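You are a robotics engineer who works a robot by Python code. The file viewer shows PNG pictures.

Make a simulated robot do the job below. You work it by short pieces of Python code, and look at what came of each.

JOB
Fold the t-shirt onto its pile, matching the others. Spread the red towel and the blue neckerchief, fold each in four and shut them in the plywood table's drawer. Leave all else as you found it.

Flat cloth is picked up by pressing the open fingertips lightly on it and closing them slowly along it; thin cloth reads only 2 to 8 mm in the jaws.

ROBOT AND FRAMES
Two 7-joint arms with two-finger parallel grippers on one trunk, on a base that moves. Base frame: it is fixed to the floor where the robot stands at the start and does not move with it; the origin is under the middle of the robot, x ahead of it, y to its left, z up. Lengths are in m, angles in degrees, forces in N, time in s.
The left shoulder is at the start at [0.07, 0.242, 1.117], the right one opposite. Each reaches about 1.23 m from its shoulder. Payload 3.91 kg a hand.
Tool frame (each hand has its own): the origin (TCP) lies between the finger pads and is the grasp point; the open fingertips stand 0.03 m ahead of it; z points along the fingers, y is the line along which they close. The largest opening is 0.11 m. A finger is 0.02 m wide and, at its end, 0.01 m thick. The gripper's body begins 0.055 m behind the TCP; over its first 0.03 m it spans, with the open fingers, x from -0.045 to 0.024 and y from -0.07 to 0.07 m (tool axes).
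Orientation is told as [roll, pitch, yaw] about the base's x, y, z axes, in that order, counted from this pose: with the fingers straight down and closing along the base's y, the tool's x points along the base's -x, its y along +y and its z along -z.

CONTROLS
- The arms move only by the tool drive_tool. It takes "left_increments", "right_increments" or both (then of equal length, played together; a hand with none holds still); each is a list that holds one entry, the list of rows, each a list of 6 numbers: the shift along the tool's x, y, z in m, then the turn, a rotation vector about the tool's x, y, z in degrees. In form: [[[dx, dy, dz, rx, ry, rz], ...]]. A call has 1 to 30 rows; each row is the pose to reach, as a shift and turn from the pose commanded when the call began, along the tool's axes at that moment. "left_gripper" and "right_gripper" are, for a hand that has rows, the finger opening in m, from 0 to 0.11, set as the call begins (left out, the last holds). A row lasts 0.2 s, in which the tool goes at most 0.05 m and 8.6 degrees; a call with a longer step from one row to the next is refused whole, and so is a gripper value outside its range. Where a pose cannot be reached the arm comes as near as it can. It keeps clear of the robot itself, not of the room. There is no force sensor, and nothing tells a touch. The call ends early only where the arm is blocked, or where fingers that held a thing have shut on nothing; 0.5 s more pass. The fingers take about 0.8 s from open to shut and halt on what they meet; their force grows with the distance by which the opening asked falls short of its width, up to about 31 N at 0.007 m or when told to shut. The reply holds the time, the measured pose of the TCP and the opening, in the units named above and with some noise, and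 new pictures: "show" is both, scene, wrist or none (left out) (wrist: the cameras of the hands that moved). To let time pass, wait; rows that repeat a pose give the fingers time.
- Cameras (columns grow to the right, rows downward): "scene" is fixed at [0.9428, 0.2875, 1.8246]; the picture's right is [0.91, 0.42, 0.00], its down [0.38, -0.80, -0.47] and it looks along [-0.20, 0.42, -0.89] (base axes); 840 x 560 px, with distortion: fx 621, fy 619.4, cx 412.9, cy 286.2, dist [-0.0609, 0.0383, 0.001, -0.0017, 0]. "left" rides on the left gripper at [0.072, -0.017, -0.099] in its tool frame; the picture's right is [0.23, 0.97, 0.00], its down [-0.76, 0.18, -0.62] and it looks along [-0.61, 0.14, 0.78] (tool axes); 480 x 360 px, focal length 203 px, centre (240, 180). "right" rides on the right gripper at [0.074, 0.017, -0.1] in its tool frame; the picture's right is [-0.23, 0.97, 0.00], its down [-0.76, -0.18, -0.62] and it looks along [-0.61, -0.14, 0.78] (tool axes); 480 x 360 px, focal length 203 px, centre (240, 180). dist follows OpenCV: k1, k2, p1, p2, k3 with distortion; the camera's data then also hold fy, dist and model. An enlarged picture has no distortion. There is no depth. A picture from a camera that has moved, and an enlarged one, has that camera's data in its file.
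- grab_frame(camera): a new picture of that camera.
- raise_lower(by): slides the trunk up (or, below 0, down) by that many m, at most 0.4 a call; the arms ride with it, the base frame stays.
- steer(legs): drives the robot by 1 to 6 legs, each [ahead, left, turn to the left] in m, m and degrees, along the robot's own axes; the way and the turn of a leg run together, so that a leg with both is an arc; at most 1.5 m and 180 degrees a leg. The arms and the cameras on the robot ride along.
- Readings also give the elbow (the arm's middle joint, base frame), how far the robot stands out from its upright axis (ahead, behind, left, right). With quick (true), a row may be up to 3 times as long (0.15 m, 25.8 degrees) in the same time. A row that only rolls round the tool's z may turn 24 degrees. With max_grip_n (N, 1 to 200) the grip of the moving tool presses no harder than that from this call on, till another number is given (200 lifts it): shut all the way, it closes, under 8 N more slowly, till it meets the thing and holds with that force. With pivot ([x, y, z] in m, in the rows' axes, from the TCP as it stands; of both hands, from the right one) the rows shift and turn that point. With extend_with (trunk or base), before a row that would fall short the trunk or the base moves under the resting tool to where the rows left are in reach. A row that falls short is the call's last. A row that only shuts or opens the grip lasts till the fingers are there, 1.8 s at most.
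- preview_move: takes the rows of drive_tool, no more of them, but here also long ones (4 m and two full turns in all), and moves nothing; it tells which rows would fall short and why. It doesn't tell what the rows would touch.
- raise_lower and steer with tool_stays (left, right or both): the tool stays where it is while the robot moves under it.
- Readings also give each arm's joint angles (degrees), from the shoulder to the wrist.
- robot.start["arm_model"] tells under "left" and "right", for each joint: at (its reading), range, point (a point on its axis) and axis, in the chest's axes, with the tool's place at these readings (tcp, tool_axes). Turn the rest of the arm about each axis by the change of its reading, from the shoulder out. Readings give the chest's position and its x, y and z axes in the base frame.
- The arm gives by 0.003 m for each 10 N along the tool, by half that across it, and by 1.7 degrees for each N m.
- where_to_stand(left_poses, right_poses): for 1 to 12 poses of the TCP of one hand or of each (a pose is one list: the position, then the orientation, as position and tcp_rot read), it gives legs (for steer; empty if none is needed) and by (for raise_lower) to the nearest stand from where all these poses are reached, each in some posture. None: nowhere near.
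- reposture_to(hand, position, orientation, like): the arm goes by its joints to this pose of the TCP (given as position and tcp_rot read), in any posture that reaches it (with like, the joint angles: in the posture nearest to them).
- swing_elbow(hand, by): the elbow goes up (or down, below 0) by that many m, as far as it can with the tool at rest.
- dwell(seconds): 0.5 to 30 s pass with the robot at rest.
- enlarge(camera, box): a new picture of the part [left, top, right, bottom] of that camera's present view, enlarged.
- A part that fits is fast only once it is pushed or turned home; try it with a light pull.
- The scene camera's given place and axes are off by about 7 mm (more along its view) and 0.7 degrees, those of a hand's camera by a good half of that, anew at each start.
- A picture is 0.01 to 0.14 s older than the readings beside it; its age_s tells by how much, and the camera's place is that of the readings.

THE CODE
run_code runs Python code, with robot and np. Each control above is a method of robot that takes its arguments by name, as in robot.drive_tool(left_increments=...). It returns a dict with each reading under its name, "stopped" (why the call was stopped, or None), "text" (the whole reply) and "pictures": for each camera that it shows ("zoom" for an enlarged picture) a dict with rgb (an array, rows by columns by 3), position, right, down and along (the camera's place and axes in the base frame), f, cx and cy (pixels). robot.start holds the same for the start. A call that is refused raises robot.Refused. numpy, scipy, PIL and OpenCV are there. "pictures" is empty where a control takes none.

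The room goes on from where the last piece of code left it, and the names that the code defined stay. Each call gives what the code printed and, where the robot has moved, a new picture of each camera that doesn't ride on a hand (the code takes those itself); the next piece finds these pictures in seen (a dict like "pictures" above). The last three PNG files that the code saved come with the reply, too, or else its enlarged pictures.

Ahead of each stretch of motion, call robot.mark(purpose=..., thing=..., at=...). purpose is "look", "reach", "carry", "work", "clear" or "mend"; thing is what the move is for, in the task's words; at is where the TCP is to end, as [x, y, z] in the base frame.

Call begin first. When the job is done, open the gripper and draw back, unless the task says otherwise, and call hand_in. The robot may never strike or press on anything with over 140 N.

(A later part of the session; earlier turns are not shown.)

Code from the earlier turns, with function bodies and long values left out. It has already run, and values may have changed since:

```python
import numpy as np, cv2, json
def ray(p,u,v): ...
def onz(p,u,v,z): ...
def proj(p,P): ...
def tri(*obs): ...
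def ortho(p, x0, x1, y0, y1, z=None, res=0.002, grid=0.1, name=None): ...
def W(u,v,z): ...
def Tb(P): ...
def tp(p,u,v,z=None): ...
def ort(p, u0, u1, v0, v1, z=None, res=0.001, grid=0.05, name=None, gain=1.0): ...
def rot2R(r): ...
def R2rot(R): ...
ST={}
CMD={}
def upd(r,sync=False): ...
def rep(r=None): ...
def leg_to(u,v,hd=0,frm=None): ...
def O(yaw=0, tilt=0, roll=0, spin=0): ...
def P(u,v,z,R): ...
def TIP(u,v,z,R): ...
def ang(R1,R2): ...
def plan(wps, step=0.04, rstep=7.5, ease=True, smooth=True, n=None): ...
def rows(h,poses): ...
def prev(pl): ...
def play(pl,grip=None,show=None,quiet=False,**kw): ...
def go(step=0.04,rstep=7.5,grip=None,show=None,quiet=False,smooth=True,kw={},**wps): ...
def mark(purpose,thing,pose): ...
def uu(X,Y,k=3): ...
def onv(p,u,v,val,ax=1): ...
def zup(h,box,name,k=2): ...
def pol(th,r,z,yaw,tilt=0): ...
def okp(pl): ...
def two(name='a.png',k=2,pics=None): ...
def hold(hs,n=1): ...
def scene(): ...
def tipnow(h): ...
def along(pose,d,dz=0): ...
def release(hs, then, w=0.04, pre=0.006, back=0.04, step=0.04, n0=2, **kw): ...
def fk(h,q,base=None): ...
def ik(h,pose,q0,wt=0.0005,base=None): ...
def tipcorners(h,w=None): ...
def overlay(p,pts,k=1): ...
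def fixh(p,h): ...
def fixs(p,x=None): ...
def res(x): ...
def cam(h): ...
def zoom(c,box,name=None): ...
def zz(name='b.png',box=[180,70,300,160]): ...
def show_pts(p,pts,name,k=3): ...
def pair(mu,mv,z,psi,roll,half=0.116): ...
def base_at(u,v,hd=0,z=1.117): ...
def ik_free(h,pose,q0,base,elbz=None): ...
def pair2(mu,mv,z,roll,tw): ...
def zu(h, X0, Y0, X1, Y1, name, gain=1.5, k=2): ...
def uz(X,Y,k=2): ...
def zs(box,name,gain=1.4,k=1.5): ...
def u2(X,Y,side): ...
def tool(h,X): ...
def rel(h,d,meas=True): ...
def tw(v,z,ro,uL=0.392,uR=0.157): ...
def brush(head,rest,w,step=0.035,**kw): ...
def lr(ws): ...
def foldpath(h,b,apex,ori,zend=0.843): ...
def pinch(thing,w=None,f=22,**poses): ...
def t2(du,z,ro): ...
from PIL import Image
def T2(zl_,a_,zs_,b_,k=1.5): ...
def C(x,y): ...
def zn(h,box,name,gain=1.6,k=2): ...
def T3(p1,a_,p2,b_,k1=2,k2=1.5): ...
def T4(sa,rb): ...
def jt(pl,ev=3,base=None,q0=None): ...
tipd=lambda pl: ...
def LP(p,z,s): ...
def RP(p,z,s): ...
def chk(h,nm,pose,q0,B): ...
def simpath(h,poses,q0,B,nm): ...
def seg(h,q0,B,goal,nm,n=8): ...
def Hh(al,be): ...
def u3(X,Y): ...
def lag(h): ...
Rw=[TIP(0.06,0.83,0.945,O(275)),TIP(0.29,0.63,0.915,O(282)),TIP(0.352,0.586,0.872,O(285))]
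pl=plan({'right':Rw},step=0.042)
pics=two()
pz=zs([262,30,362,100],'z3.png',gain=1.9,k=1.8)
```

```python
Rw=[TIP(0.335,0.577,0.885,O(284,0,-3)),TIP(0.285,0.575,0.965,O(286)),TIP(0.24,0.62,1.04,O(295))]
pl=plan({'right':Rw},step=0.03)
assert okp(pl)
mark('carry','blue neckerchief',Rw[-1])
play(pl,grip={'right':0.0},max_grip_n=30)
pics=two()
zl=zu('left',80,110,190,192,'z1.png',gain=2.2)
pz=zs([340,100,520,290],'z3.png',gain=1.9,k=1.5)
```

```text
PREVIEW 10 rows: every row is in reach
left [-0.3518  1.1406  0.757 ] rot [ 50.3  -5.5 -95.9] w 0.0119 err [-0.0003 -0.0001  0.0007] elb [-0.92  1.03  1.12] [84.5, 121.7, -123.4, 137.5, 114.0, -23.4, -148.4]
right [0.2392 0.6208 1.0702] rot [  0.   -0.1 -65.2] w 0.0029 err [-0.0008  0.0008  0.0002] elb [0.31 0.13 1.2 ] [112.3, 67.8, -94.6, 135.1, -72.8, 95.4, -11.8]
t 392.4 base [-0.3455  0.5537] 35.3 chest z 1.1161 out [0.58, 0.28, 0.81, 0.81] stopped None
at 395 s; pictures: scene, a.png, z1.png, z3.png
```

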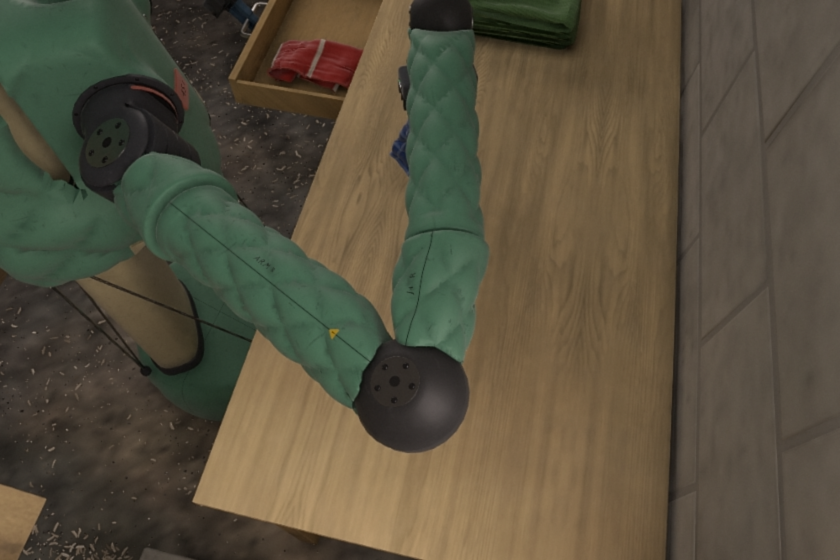

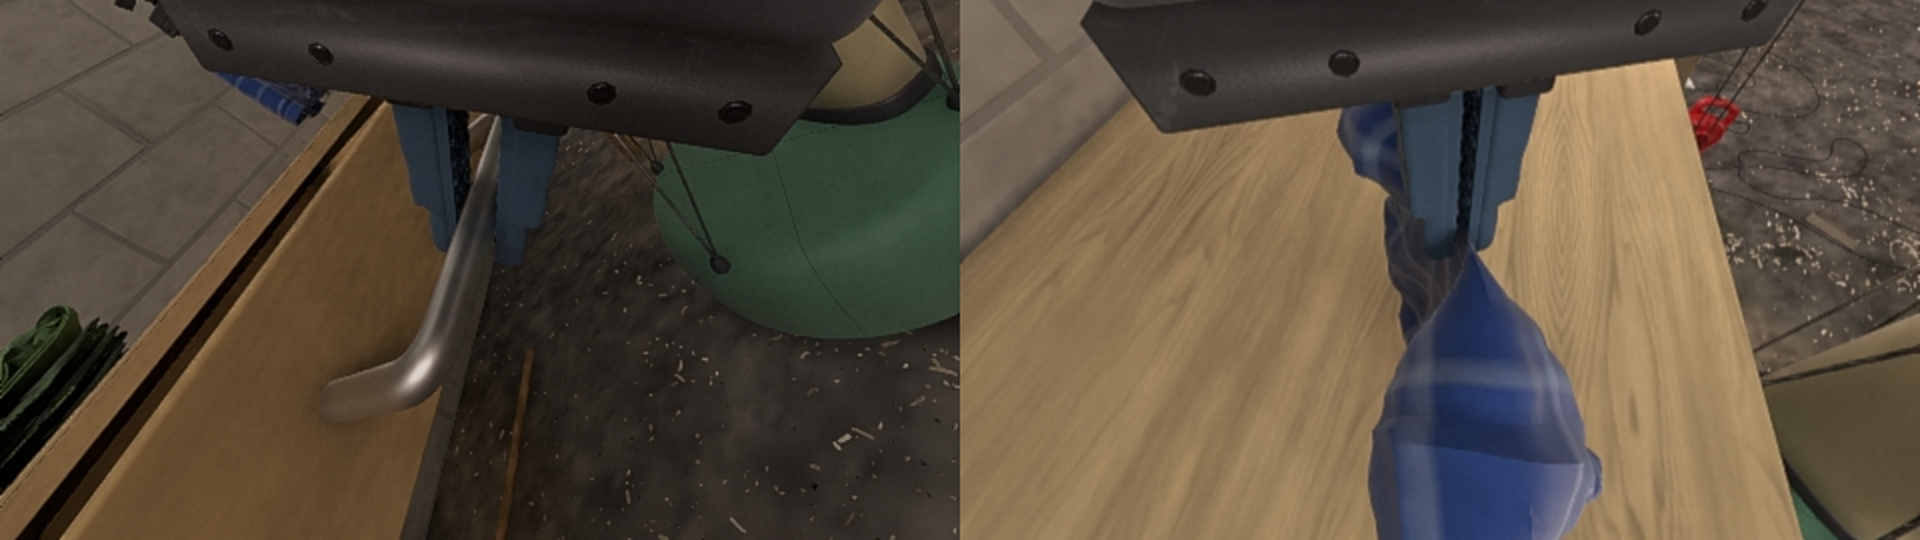

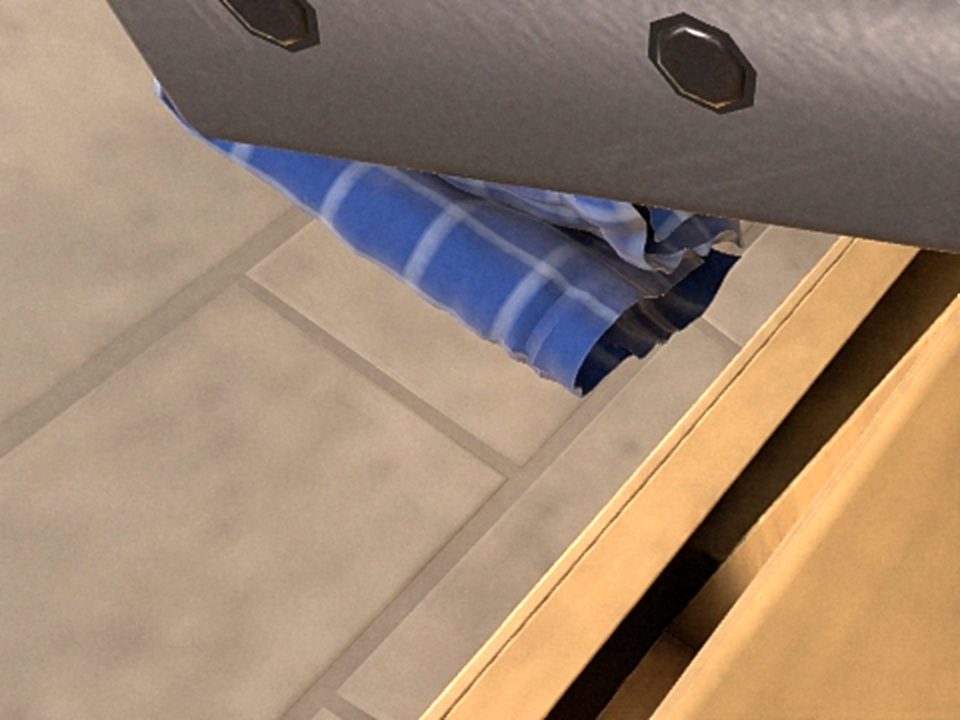

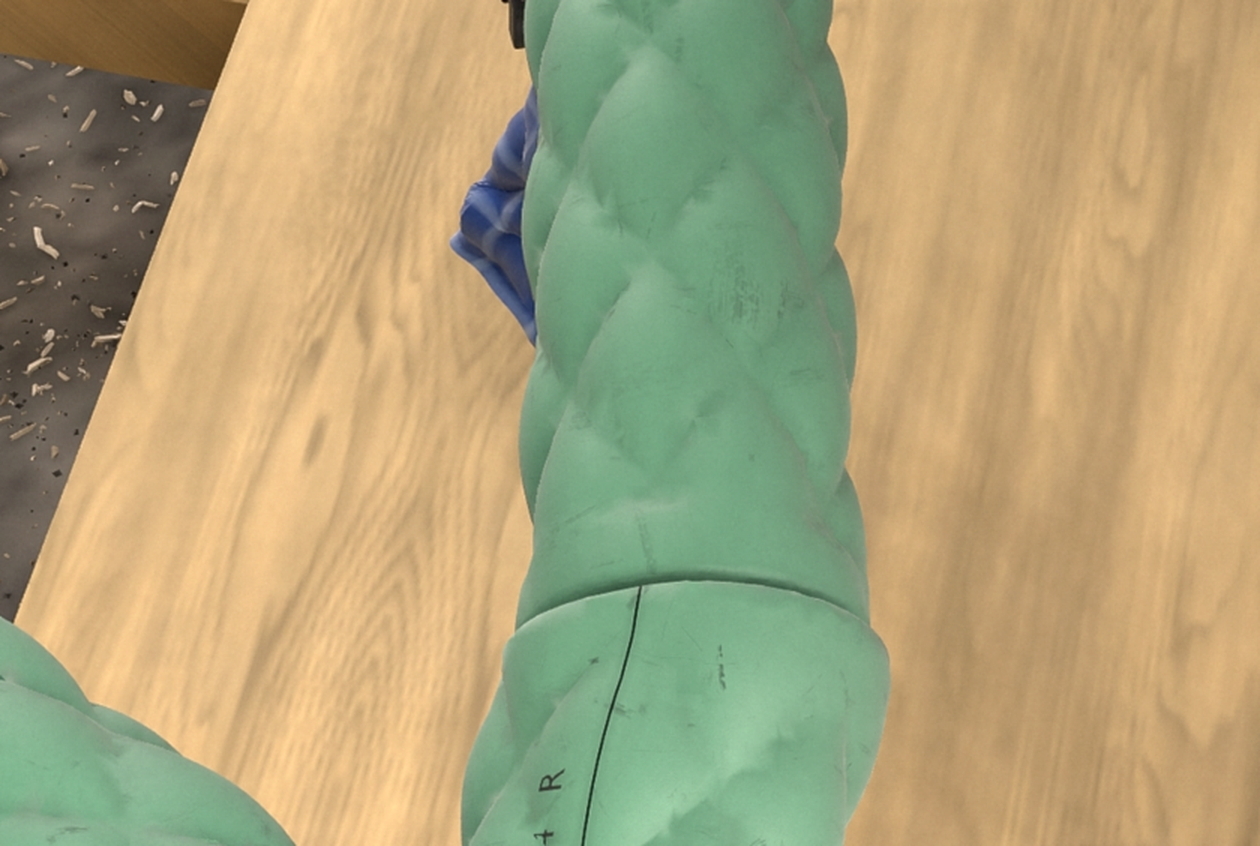

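```python
mark('carry','blue neckerchief',TIP(0.206,0.76,1.04,O(309)))
pl0=np.array(ST['left_position'])
r=robot.steer(legs=[[0.0,0.0,14.0]],tool_stays='left'); upd(r,True); rep(); print(r['stopped'],np.round(np.array(ST['left_position'])-pl0,4))
pics=two()
```

```text
left [-0.3514  1.1406  0.7569] rot [ 50.2  -5.5 -95.9] w 0.0119 err [0. 0. 0.] elb [-0.93  1.07  1.11] [82.7, 100.0, -118.5, 135.5, 106.4, -21.1, -135.8]
right [0.2056 0.7594 1.07  ] rot [  0.   -0.1 -51.2] w 0.0029 err [0. 0. 0.] elb [0.4 0.3 1.2] [112.4, 67.9, -94.5, 135.3, -72.8, 95.4, -11.7]
t 397.1 base [-0.347   0.5536] 49.0 chest z 1.116 out [0.58, 0.27, 0.87, 0.81] stopped None
None [ 0.0004  0.0001 -0.0001]
at 398 s; pictures: scene, a.png
```

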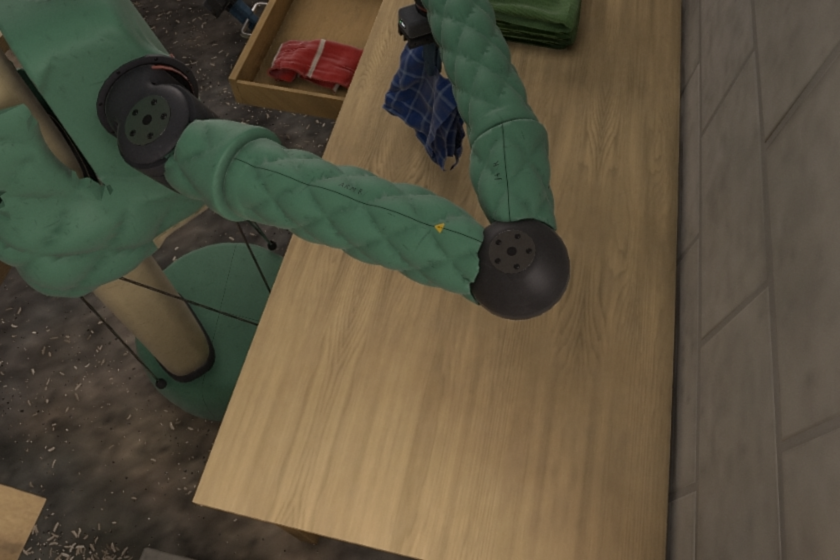

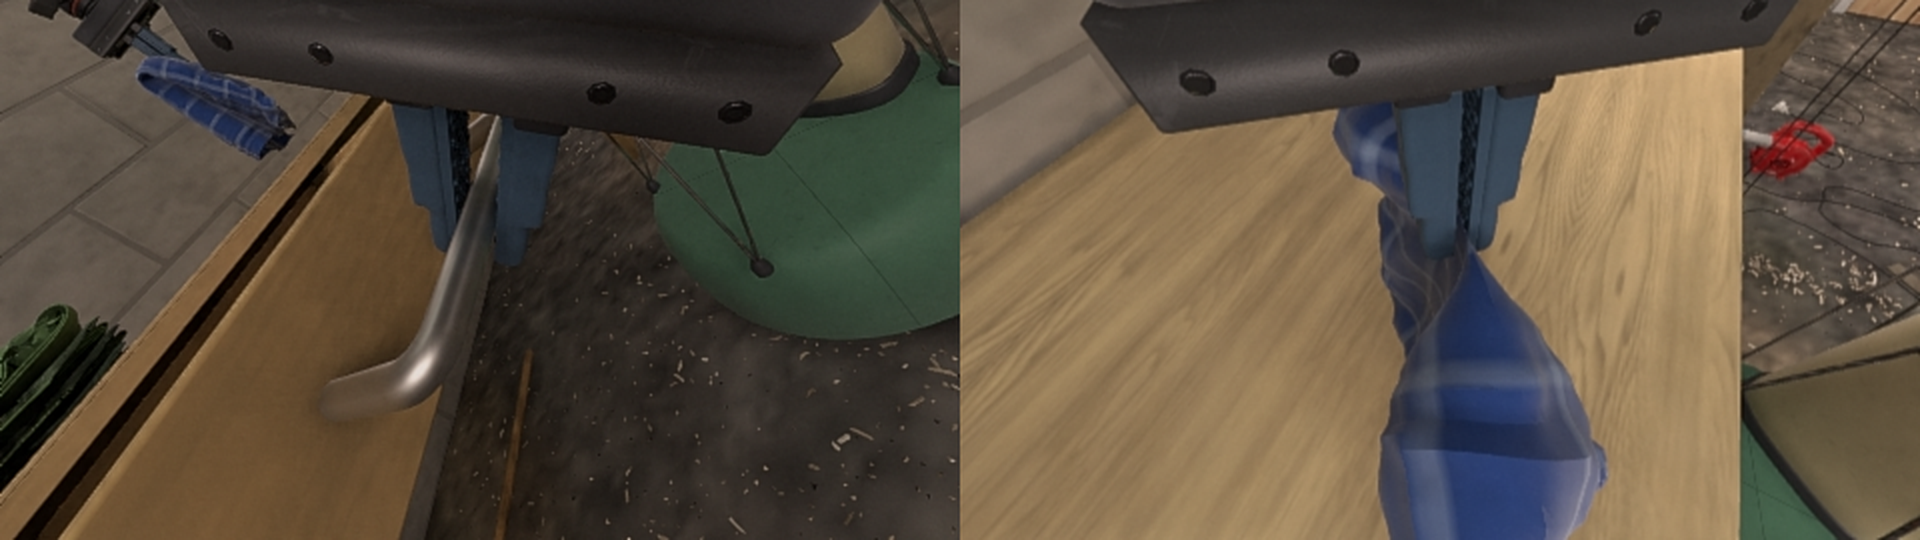

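```python
zl=zu('left',55,105,165,187,'z1.png',gain=2.2)
pz=zs([360,30,500,180],'z3.png',gain=2.2,k=1.5)
```

```text
at 398 s; pictures: z1.png, z3.png
```

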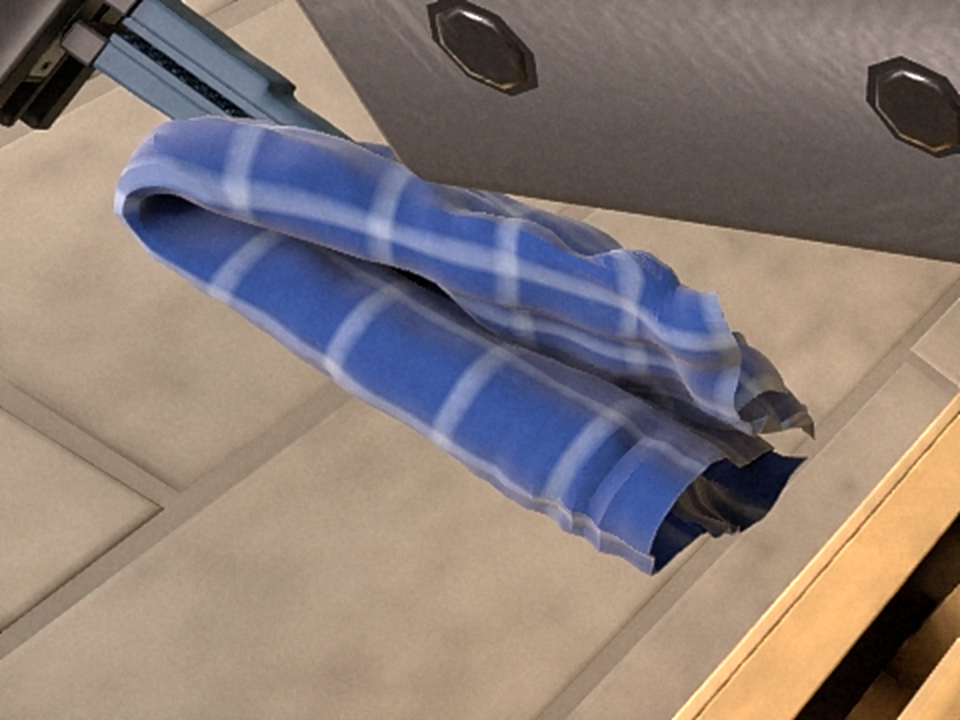

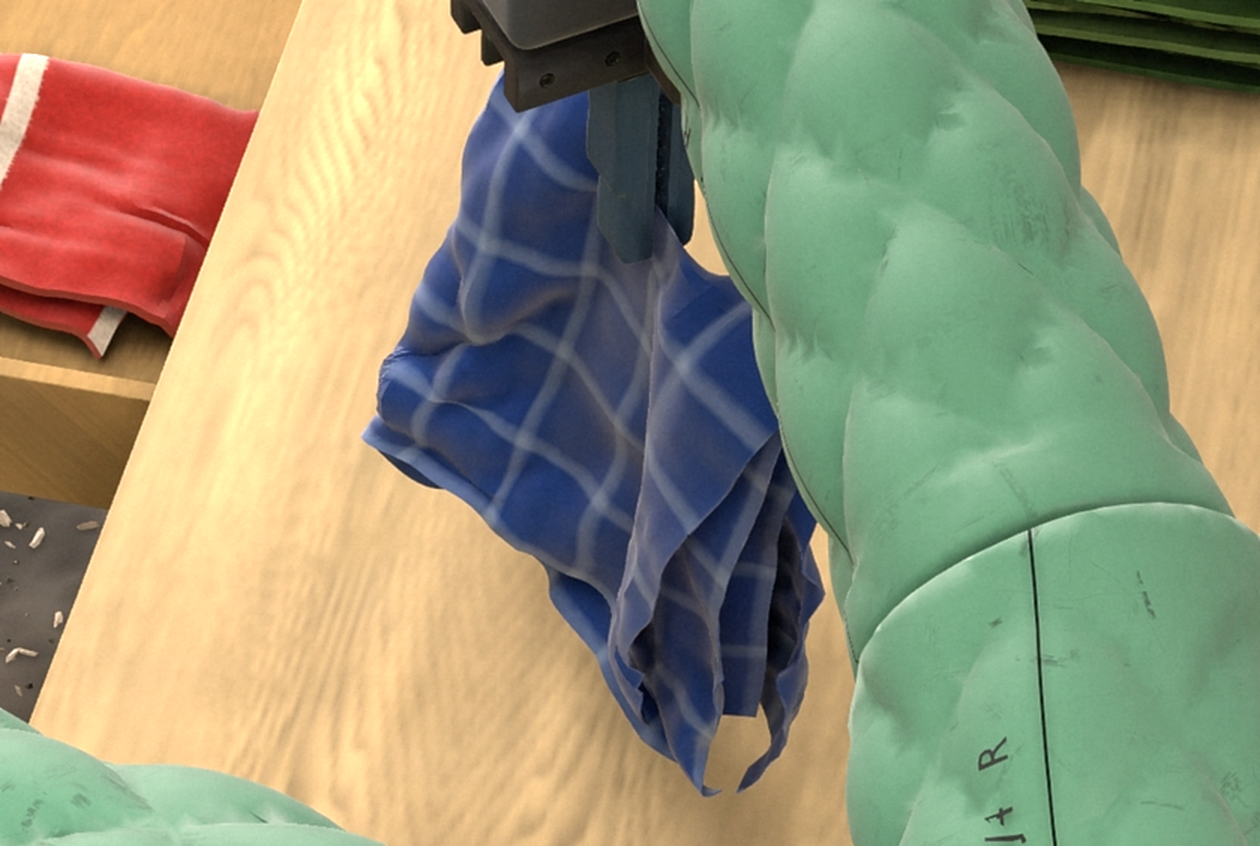

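```python
for nm,a_,b_ in [('c1',(815,438),(710,795)),('c2',(808,458),(740,792)),('c2b',(808,458),(755,715)),('c3',(735,533),(740,792)),('fold-side top-half',(718,295),(385,360)),('fold-side top b',(738,345),(362,438)),('x',(510,258),(470,335))]:
    r=tri((zl,)+tuple(uz(*a_)),(pz,b_[0]/1.5,b_[1]/1.5)); print(nm,np.round(Tb(r[0]),3),'tool',np.round(tool('right',r[0]),3),r[1])
```

```text
c1 [0.247 0.698 0.853] tool [-0.074 -0.006  0.217] [0.0005, 0.0005]
c2 [0.257 0.703 0.851] tool [-0.076  0.004  0.22 ] [0.0013, 0.0013]
c2b [0.25  0.72  0.856] tool [-0.058  0.01   0.214] [0.0132, 0.0132]
c3 [0.264 0.732 0.842] tool [-0.058  0.028  0.228] [0.0183, 0.0183]
fold-side top-half [0.092 0.811 0.9  ] tool [ 0.111 -0.056  0.17 ] [0.0149, 0.0149]
fold-side top b [0.092 0.809 0.878] tool [ 0.11  -0.058  0.191] [0.0015, 0.0015]
x [0.138 0.797 0.953] tool [ 0.072 -0.029  0.117] [0.0013, 0.0013]
at 398 s; pictures: none, as the robot has not moved
```

```python
Rw=[TIP(0.06,0.92,1.055,O(330)),TIP(-0.10,1.035,1.04,O(355)),TIP(-0.135,1.07,1.0,O(360))]
pl=plan({'right':Rw},step=0.03)
assert okp(pl)
mark('carry','blue neckerchief',TIP(-0.135,1.33,0.745,O(360)))
play(pl)
pics=two()
ort(pics[1],-0.33,0.05,0.85,1.47,z=0.786,res=0.0007,grid=0.05,name='o.png',gain=1.5)
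```

```text
PREVIEW 17 rows: every row is in reach
left [-0.3514  1.1406  0.7568] rot [ 50.3  -5.7 -95.9] w 0.0119 err [ 0.      0.     -0.0001] elb [-0.93  1.07  1.11] [82.5, 100.1, -118.1, 136.0, 105.2, -21.2, -134.4]
right [-0.1352  1.0702  1.0293] rot [ 0.1 -0.2 -0.2] w 0.0029 err [-0.0002  0.0002 -0.0007] elb [0.28 0.79 1.25] [105.0, 12.4, -91.5, 115.0, -76.5, 85.4, -28.7]
t 402.1 base [-0.347   0.5536] 49.0 chest z 1.1155 out [0.68, 0.27, 0.87, 0.39] stopped None
at 403 s; pictures: scene, a.png, o.png
```

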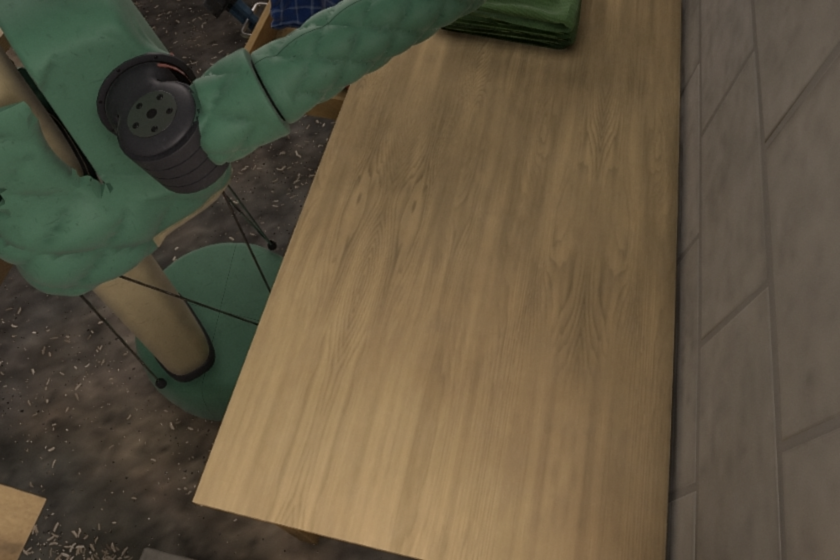

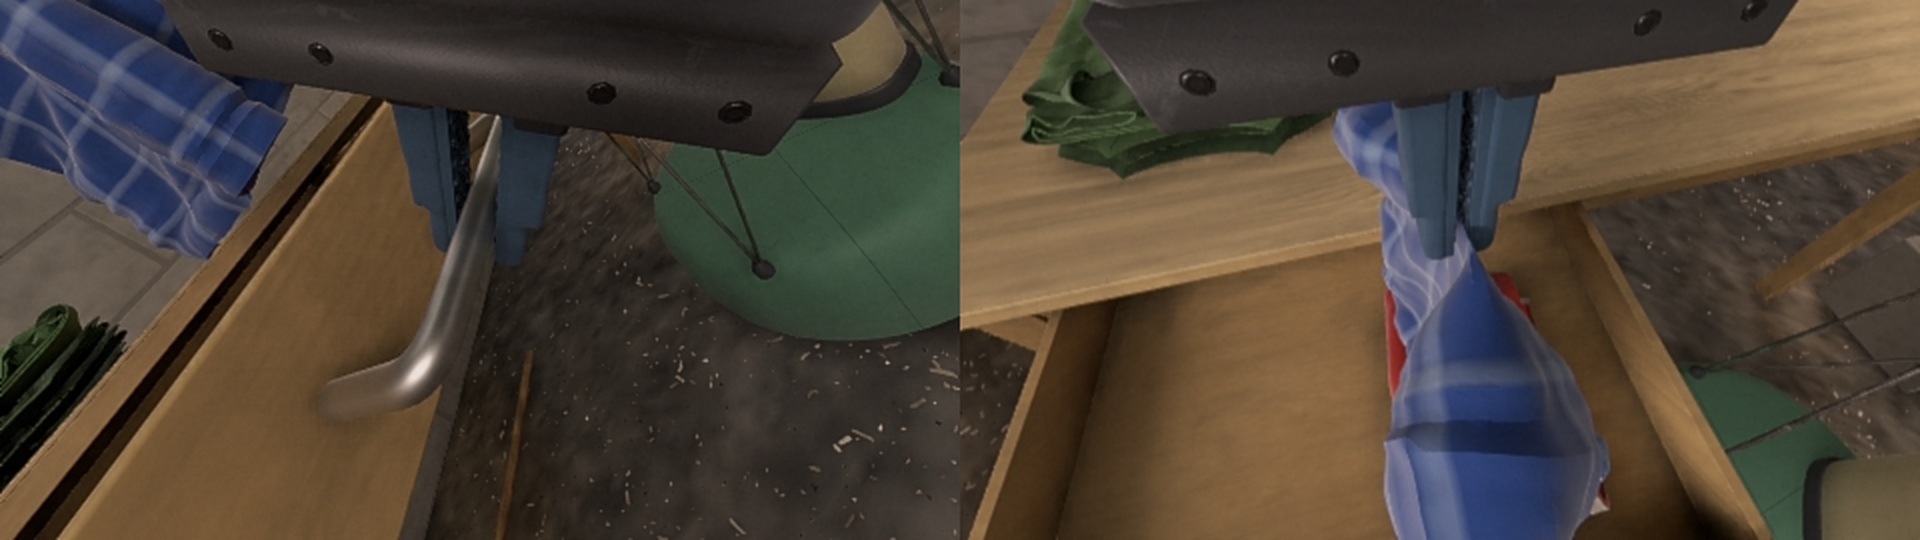

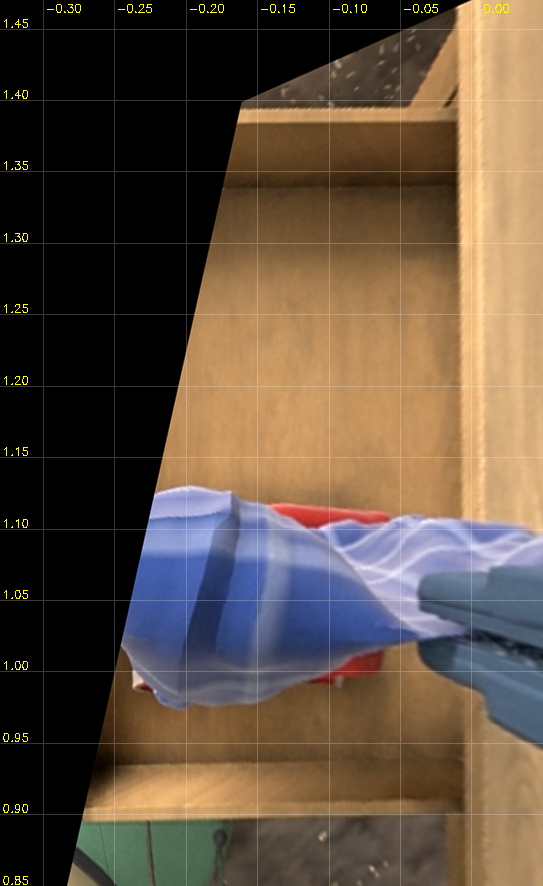

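```python
path=[(1.085,0.945,-4),(1.135,0.900,-10),(1.215,0.835,-16),(1.285,0.778,-16),(1.320,0.750,-13),(1.328,0.742,-12)]
Rw=[TIP(-0.137,v,z,O(360,0,r_)) for v,z,r_ in path]
pl=plan({'right':Rw},step=0.024)
ok=okp(pl); jt(pl,4)
if ok:
    mark('carry','blue neckerchief',Rw[-1])
    play(pl)
    pics=two()
    pz=zs([230,0,410,120],'z3.png',gain=1.9,k=1.5)
```

```text
PREVIEW 17 rows: every row is in reach
right 3 [100.   7. -96. 106. -77.  86. -34.] 0.0 [0.26 0.82 1.2 ]
right 7 [  95.    0. -100.   90.  -75.   89.  -42.] 0.0 [0.21 0.87 1.16]
right 11 [  90.   -7. -102.   74.  -76.   91.  -51.] 0.0 [0.15 0.91 1.11]
right 15 [  86.  -14. -104.   59.  -79.   88.  -59.] 0.0 [0.09 0.94 1.07]
right 16 [  86.  -15. -105.   57.  -80.   87.  -59.] 0.0 [0.08 0.94 1.07]
left [-0.3513  1.1405  0.7568] rot [ 50.3  -5.7 -95.9] w 0.0119 err [ 0.0001 -0.0001 -0.0001] elb [-0.93  1.07  1.11] [82.4, 100.1, -117.9, 136.2, 104.4, -21.1, -133.6]
right [-0.1369  1.3341  0.7711] rot [-11.9   0.    0.1] w 0.0029 err [ 0.0001 -0.0002 -0.0002] elb [0.11 0.94 1.08] [86.6, -12.6, -103.9, 62.2, -80.5, 86.4, -56.9]
t 407.8 base [-0.347   0.5536] 49.0 chest z 1.1155 out [0.82, 0.27, 0.88, 0.32] stopped None
at 408 s; pictures: scene, a.png, z3.png
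```

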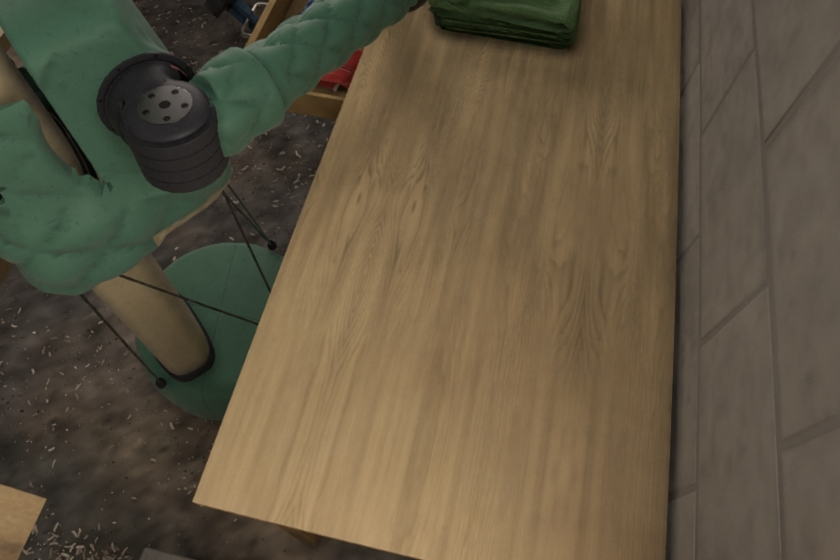

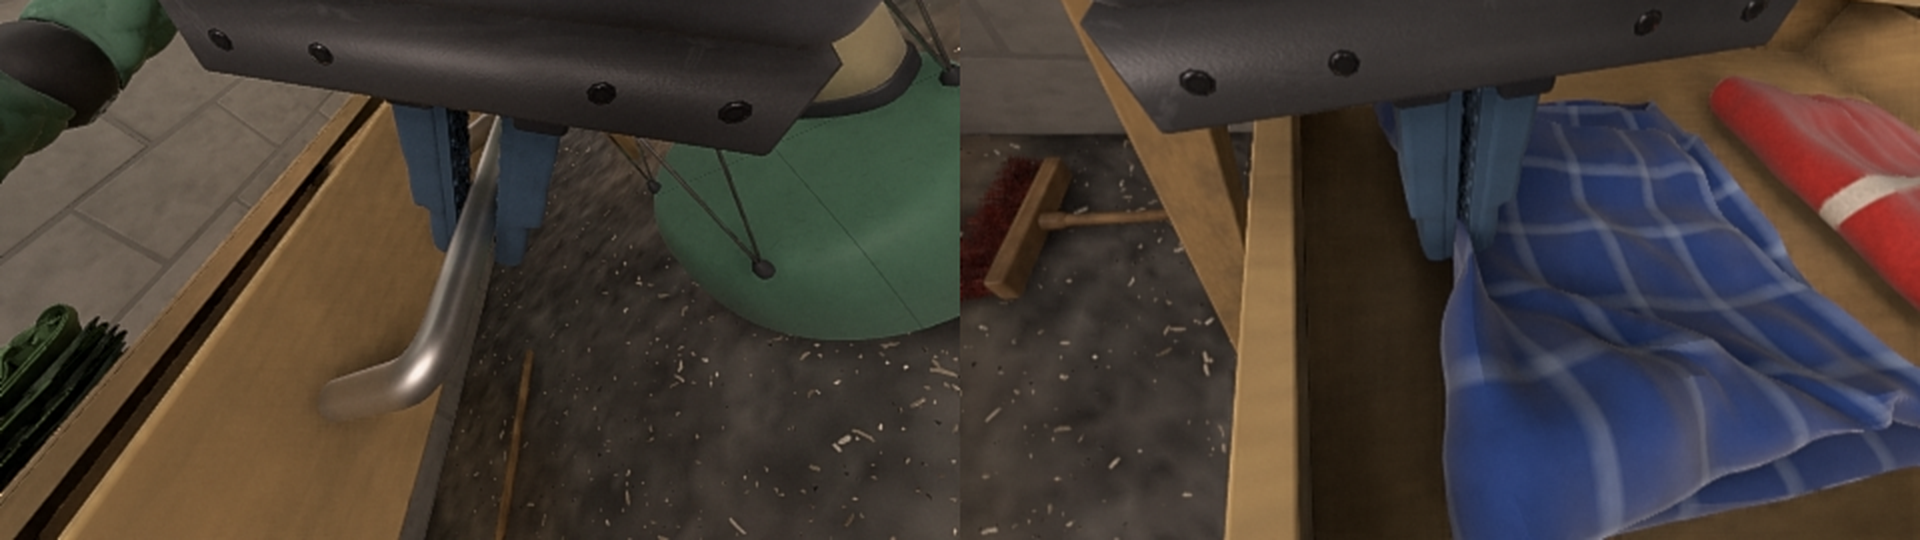

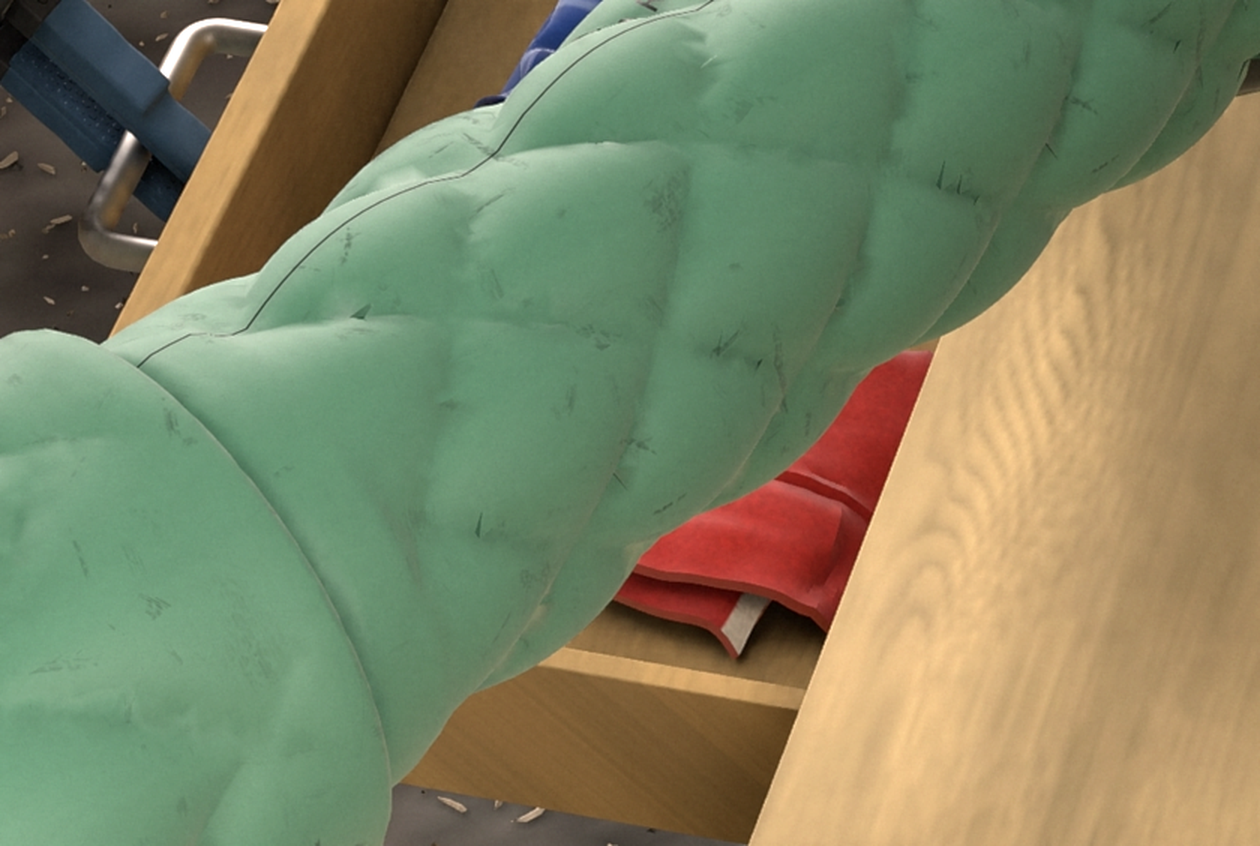

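```python
head={'right':[CMD['right'],TIP(-0.137,1.331,0.741,O(360,0,-10))]}
rest={'right':[TIP(-0.137,1.349,0.739,O(360,0,0)),TIP(-0.137,1.349,0.785,O(360,0,2)),TIP(-0.137,1.29,0.85,O(360,0,2)),TIP(-0.135,1.19,0.865,O(360,0,0))]}
mark('clear','blue neckerchief',rest['right'][-1])
brush(head,rest,{'right':0.024},step=0.035)
pR=cam('right');Image.fromarray(np.clip(np.rot90(pR['rgb'],2)*1.8,0,255).astype(np.uint8)).resize((1440,1080),Image.LANCZOS).save('r.png')
ort(pR,-0.33,0.07,0.87,1.42,z=0.738,res=0.0005,grid=0.05,name='o.png',gain=1.8)
```

```text
PREVIEW 12 rows: every row is in reach
left [-0.3514  1.1405  0.7568] rot [ 50.3  -5.7 -95.9] w 0.0119 err [-0.     -0.0001 -0.0001] elb [-0.93  1.07  1.11] [82.4, 99.9, -118.4, 135.8, 105.3, -20.7, -134.8]
right [-0.1354  1.1893  0.8956] rot [ 0.2 -0.1  0.1] w 0.0239 err [-0.0004 -0.0007  0.0006] elb [0.23 0.86 1.18] [97.3, 3.8, -100.4, 99.0, -84.9, 78.9, -36.8]
t 410.9 base [-0.3471  0.5537] 49.0 chest z 1.1192 out [0.7, 0.27, 0.87, 0.32] stopped None
at 411 s; pictures: scene, r.png, o.png
```

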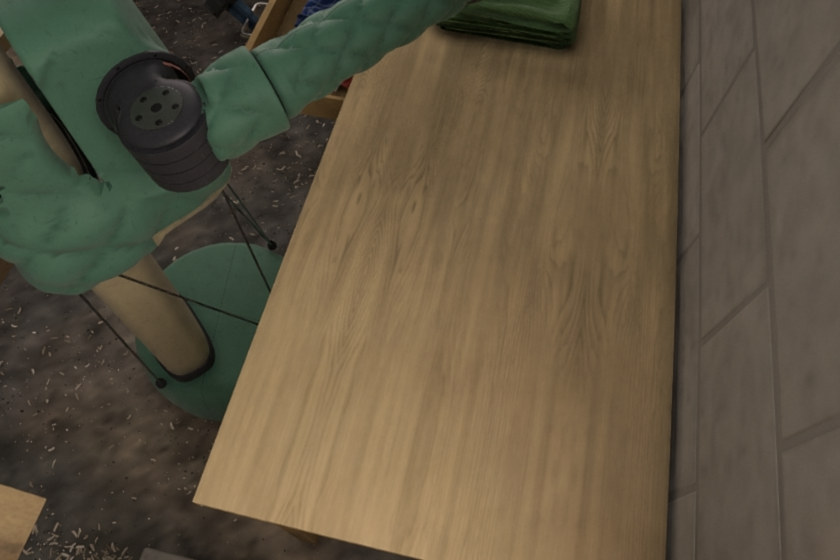

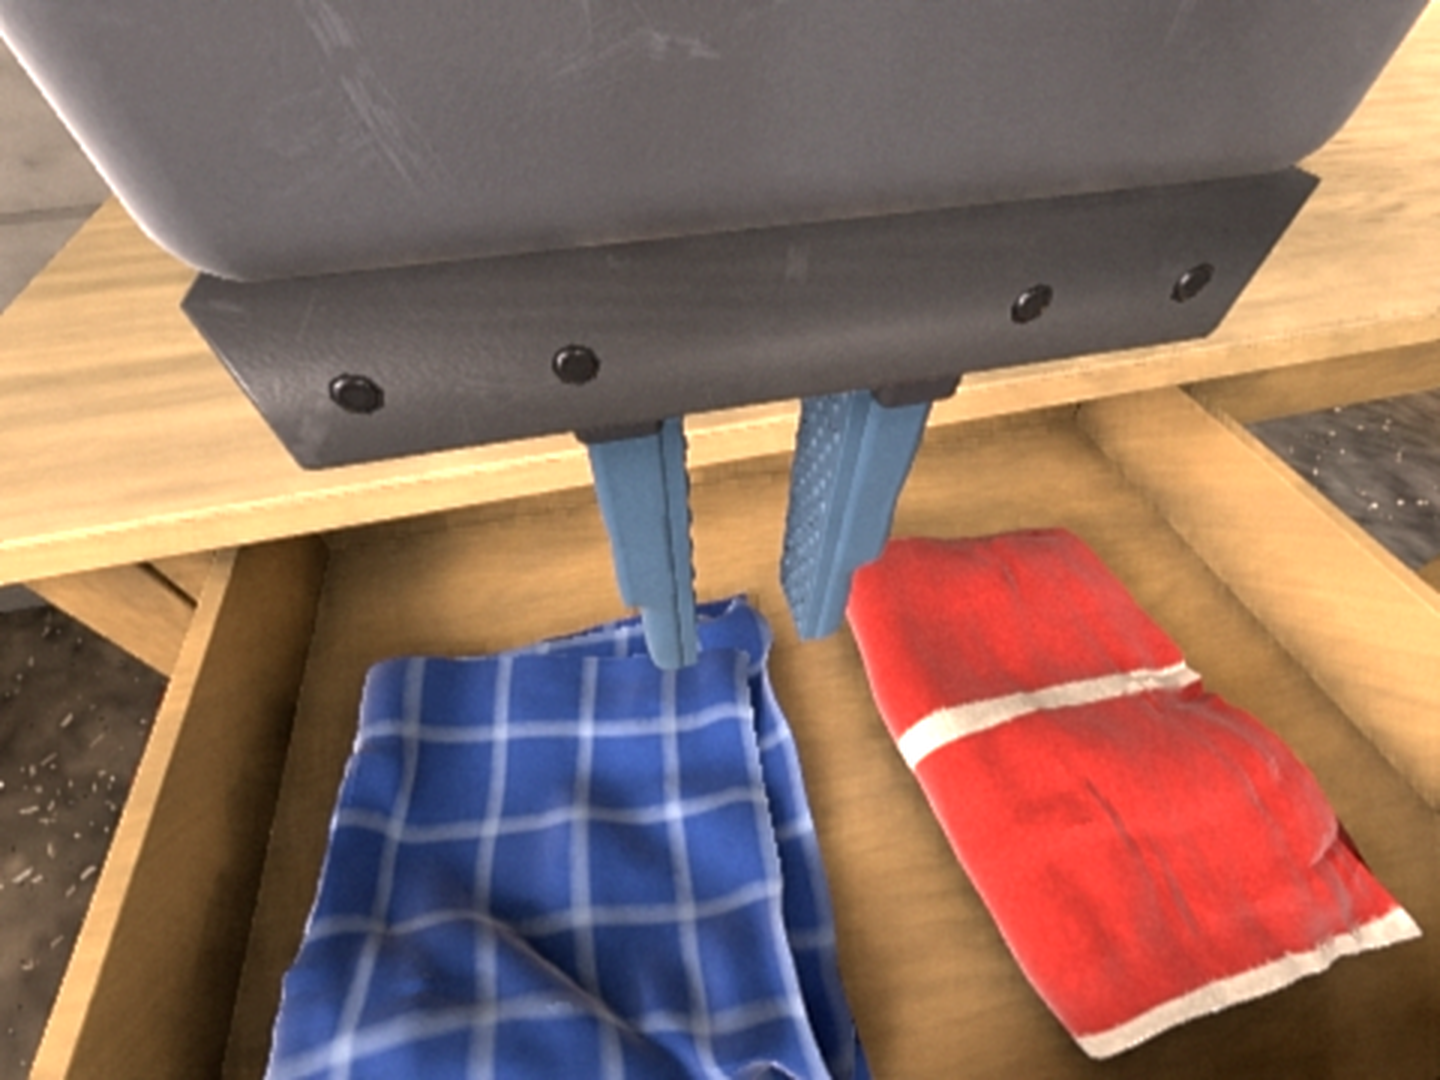

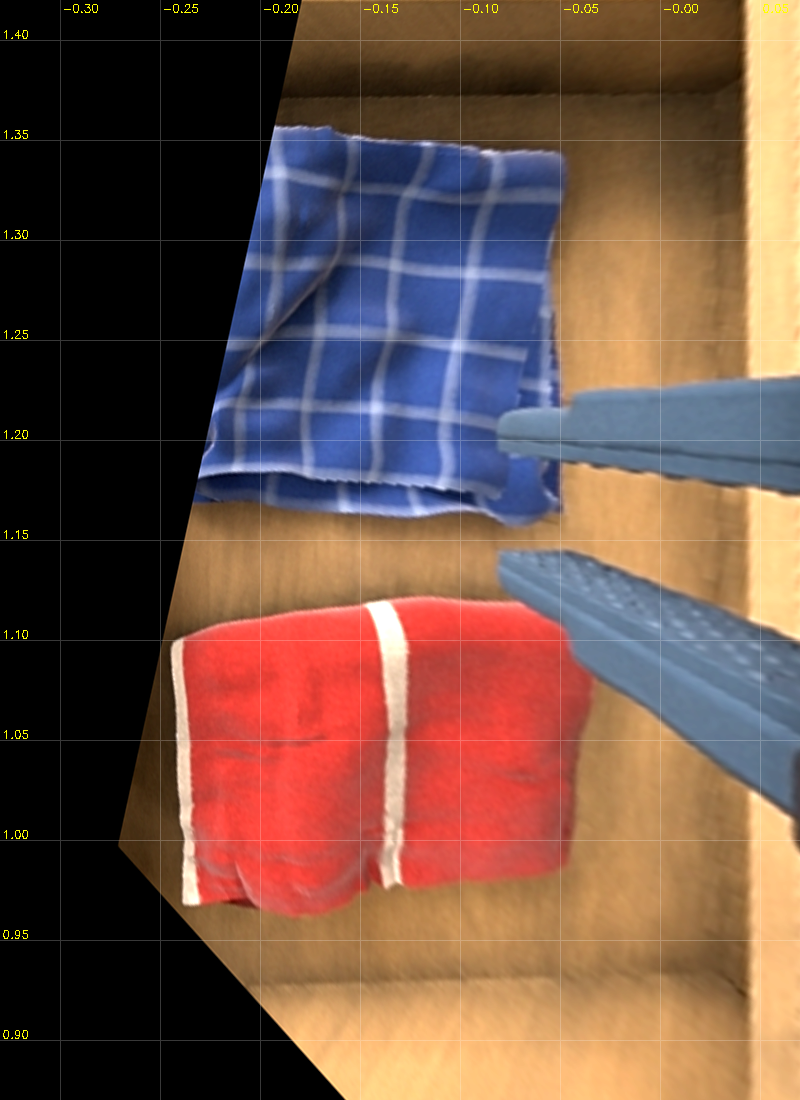

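```python
pre=TIP(-0.140,1.108,0.775,O(360,0,-6)); dn=TIP(-0.140,1.107,0.727,O(360,0,-7))
pl=plan({'right':[pre,dn]},step=0.025)
assert okp(pl)
mark('mend','red towel',dn)
play(pl,grip={'right':0.044})
zr=zu('right',150,150,400,338,'z2.png',gain=1.9)
```

```text
PREVIEW 8 rows: every row is in reach
left [-0.3514  1.1405  0.7568] rot [ 50.3  -5.7 -95.9] w 0.0119 err [-0.     -0.0001 -0.0001] elb [-0.93  1.07  1.11] [82.5, 100.0, -118.2, 135.9, 105.2, -21.0, -134.4]
right [-0.1403  1.1103  0.7614] rot [-7.3  0.   0.2] w 0.0442 err [-0.0003 -0.0003  0.0046] elb [0.25 0.85 1.11] [90.4, 5.0, -108.3, 104.1, -88.1, 75.9, -33.0]
t 412.9 base [-0.347   0.5536] 49.0 chest z 1.1163 out [0.69, 0.27, 0.87, 0.33] stopped None
at 413 s; pictures: scene, z2.png
```

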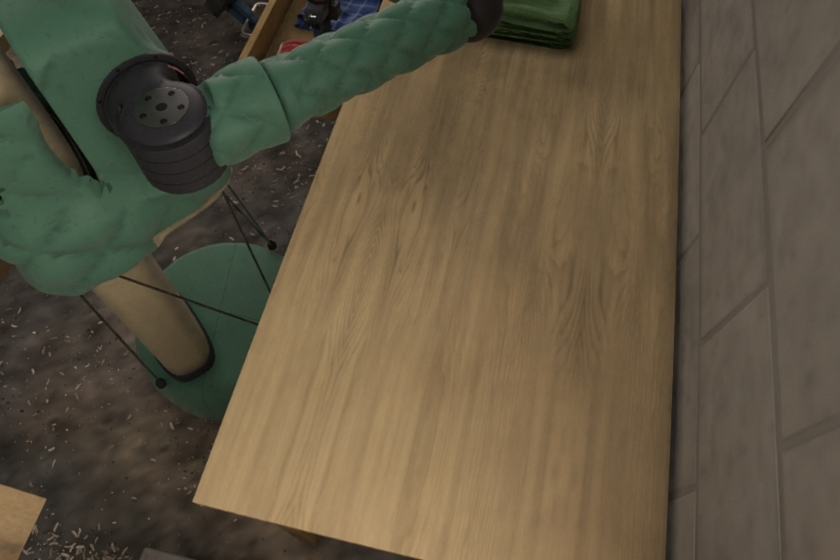

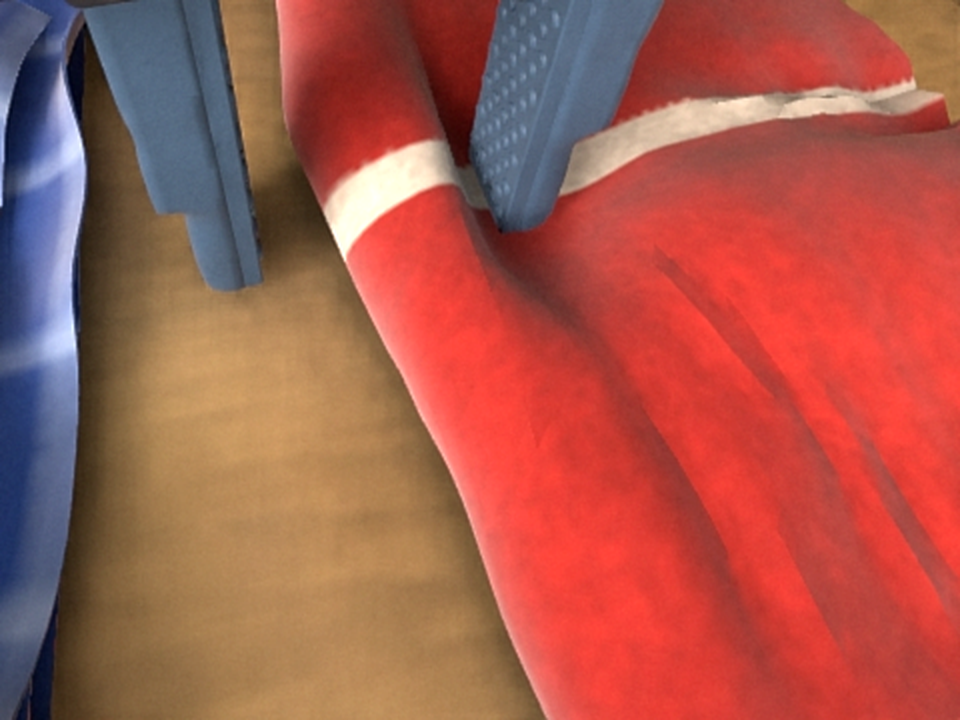

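```python
mark('mend','red towel',CMD['right'])
play({'right':[TIP(-0.140,1.107,0.7285,O(360,0,-7))]},grip={'right':0.0},max_grip_n=7.5,quiet=True)
Rw=[TIP(-0.140,1.092,0.785,O(360,0,-5)),TIP(-0.140,1.035,0.855,O(360,0,-2)),TIP(-0.140,0.965,0.895,O(360,0,0))]
print('w',ST['right_gripper_width'])
play(hold(['right']),grip={'right':0.0},max_grip_n=30,quiet=True); print('w',ST['right_gripper_width'])
pl=plan({'right':Rw},step=0.025)
assert okp(pl)
mark('mend','red towel',Rw[-1])
play(pl)
pics=two()
zl=zu('left',60,100,220,220,'z1.png',gain=1.9)
pz=zs([230,0,410,120],'z3.png',gain=1.9,k=1.5)
```

```text
w 0.0328
w 0.0112
PREVIEW 11 rows: every row is in reach
left [-0.3514  1.1405  0.7568] rot [ 50.3  -5.7 -95.9] w 0.0119 err [-0.     -0.0001 -0.0001] elb [-0.93  1.07  1.11] [82.5, 100.0, -118.2, 135.9, 105.6, -21.0, -134.8]
right [-0.14    0.9648  0.9263] rot [-0.1  0.  -0. ] w 0.0097 err [ 0.     -0.0002  0.0013] elb [0.31 0.76 1.23] [102.5, 16.2, -100.0, 129.8, -85.0, 77.4, -18.8]
t 418.3 base [-0.3471  0.5537] 49.0 chest z 1.1162 out [0.68, 0.27, 0.87, 0.44] stopped None
at 420 s; pictures: scene, a.png, z1.png, z3.png
```

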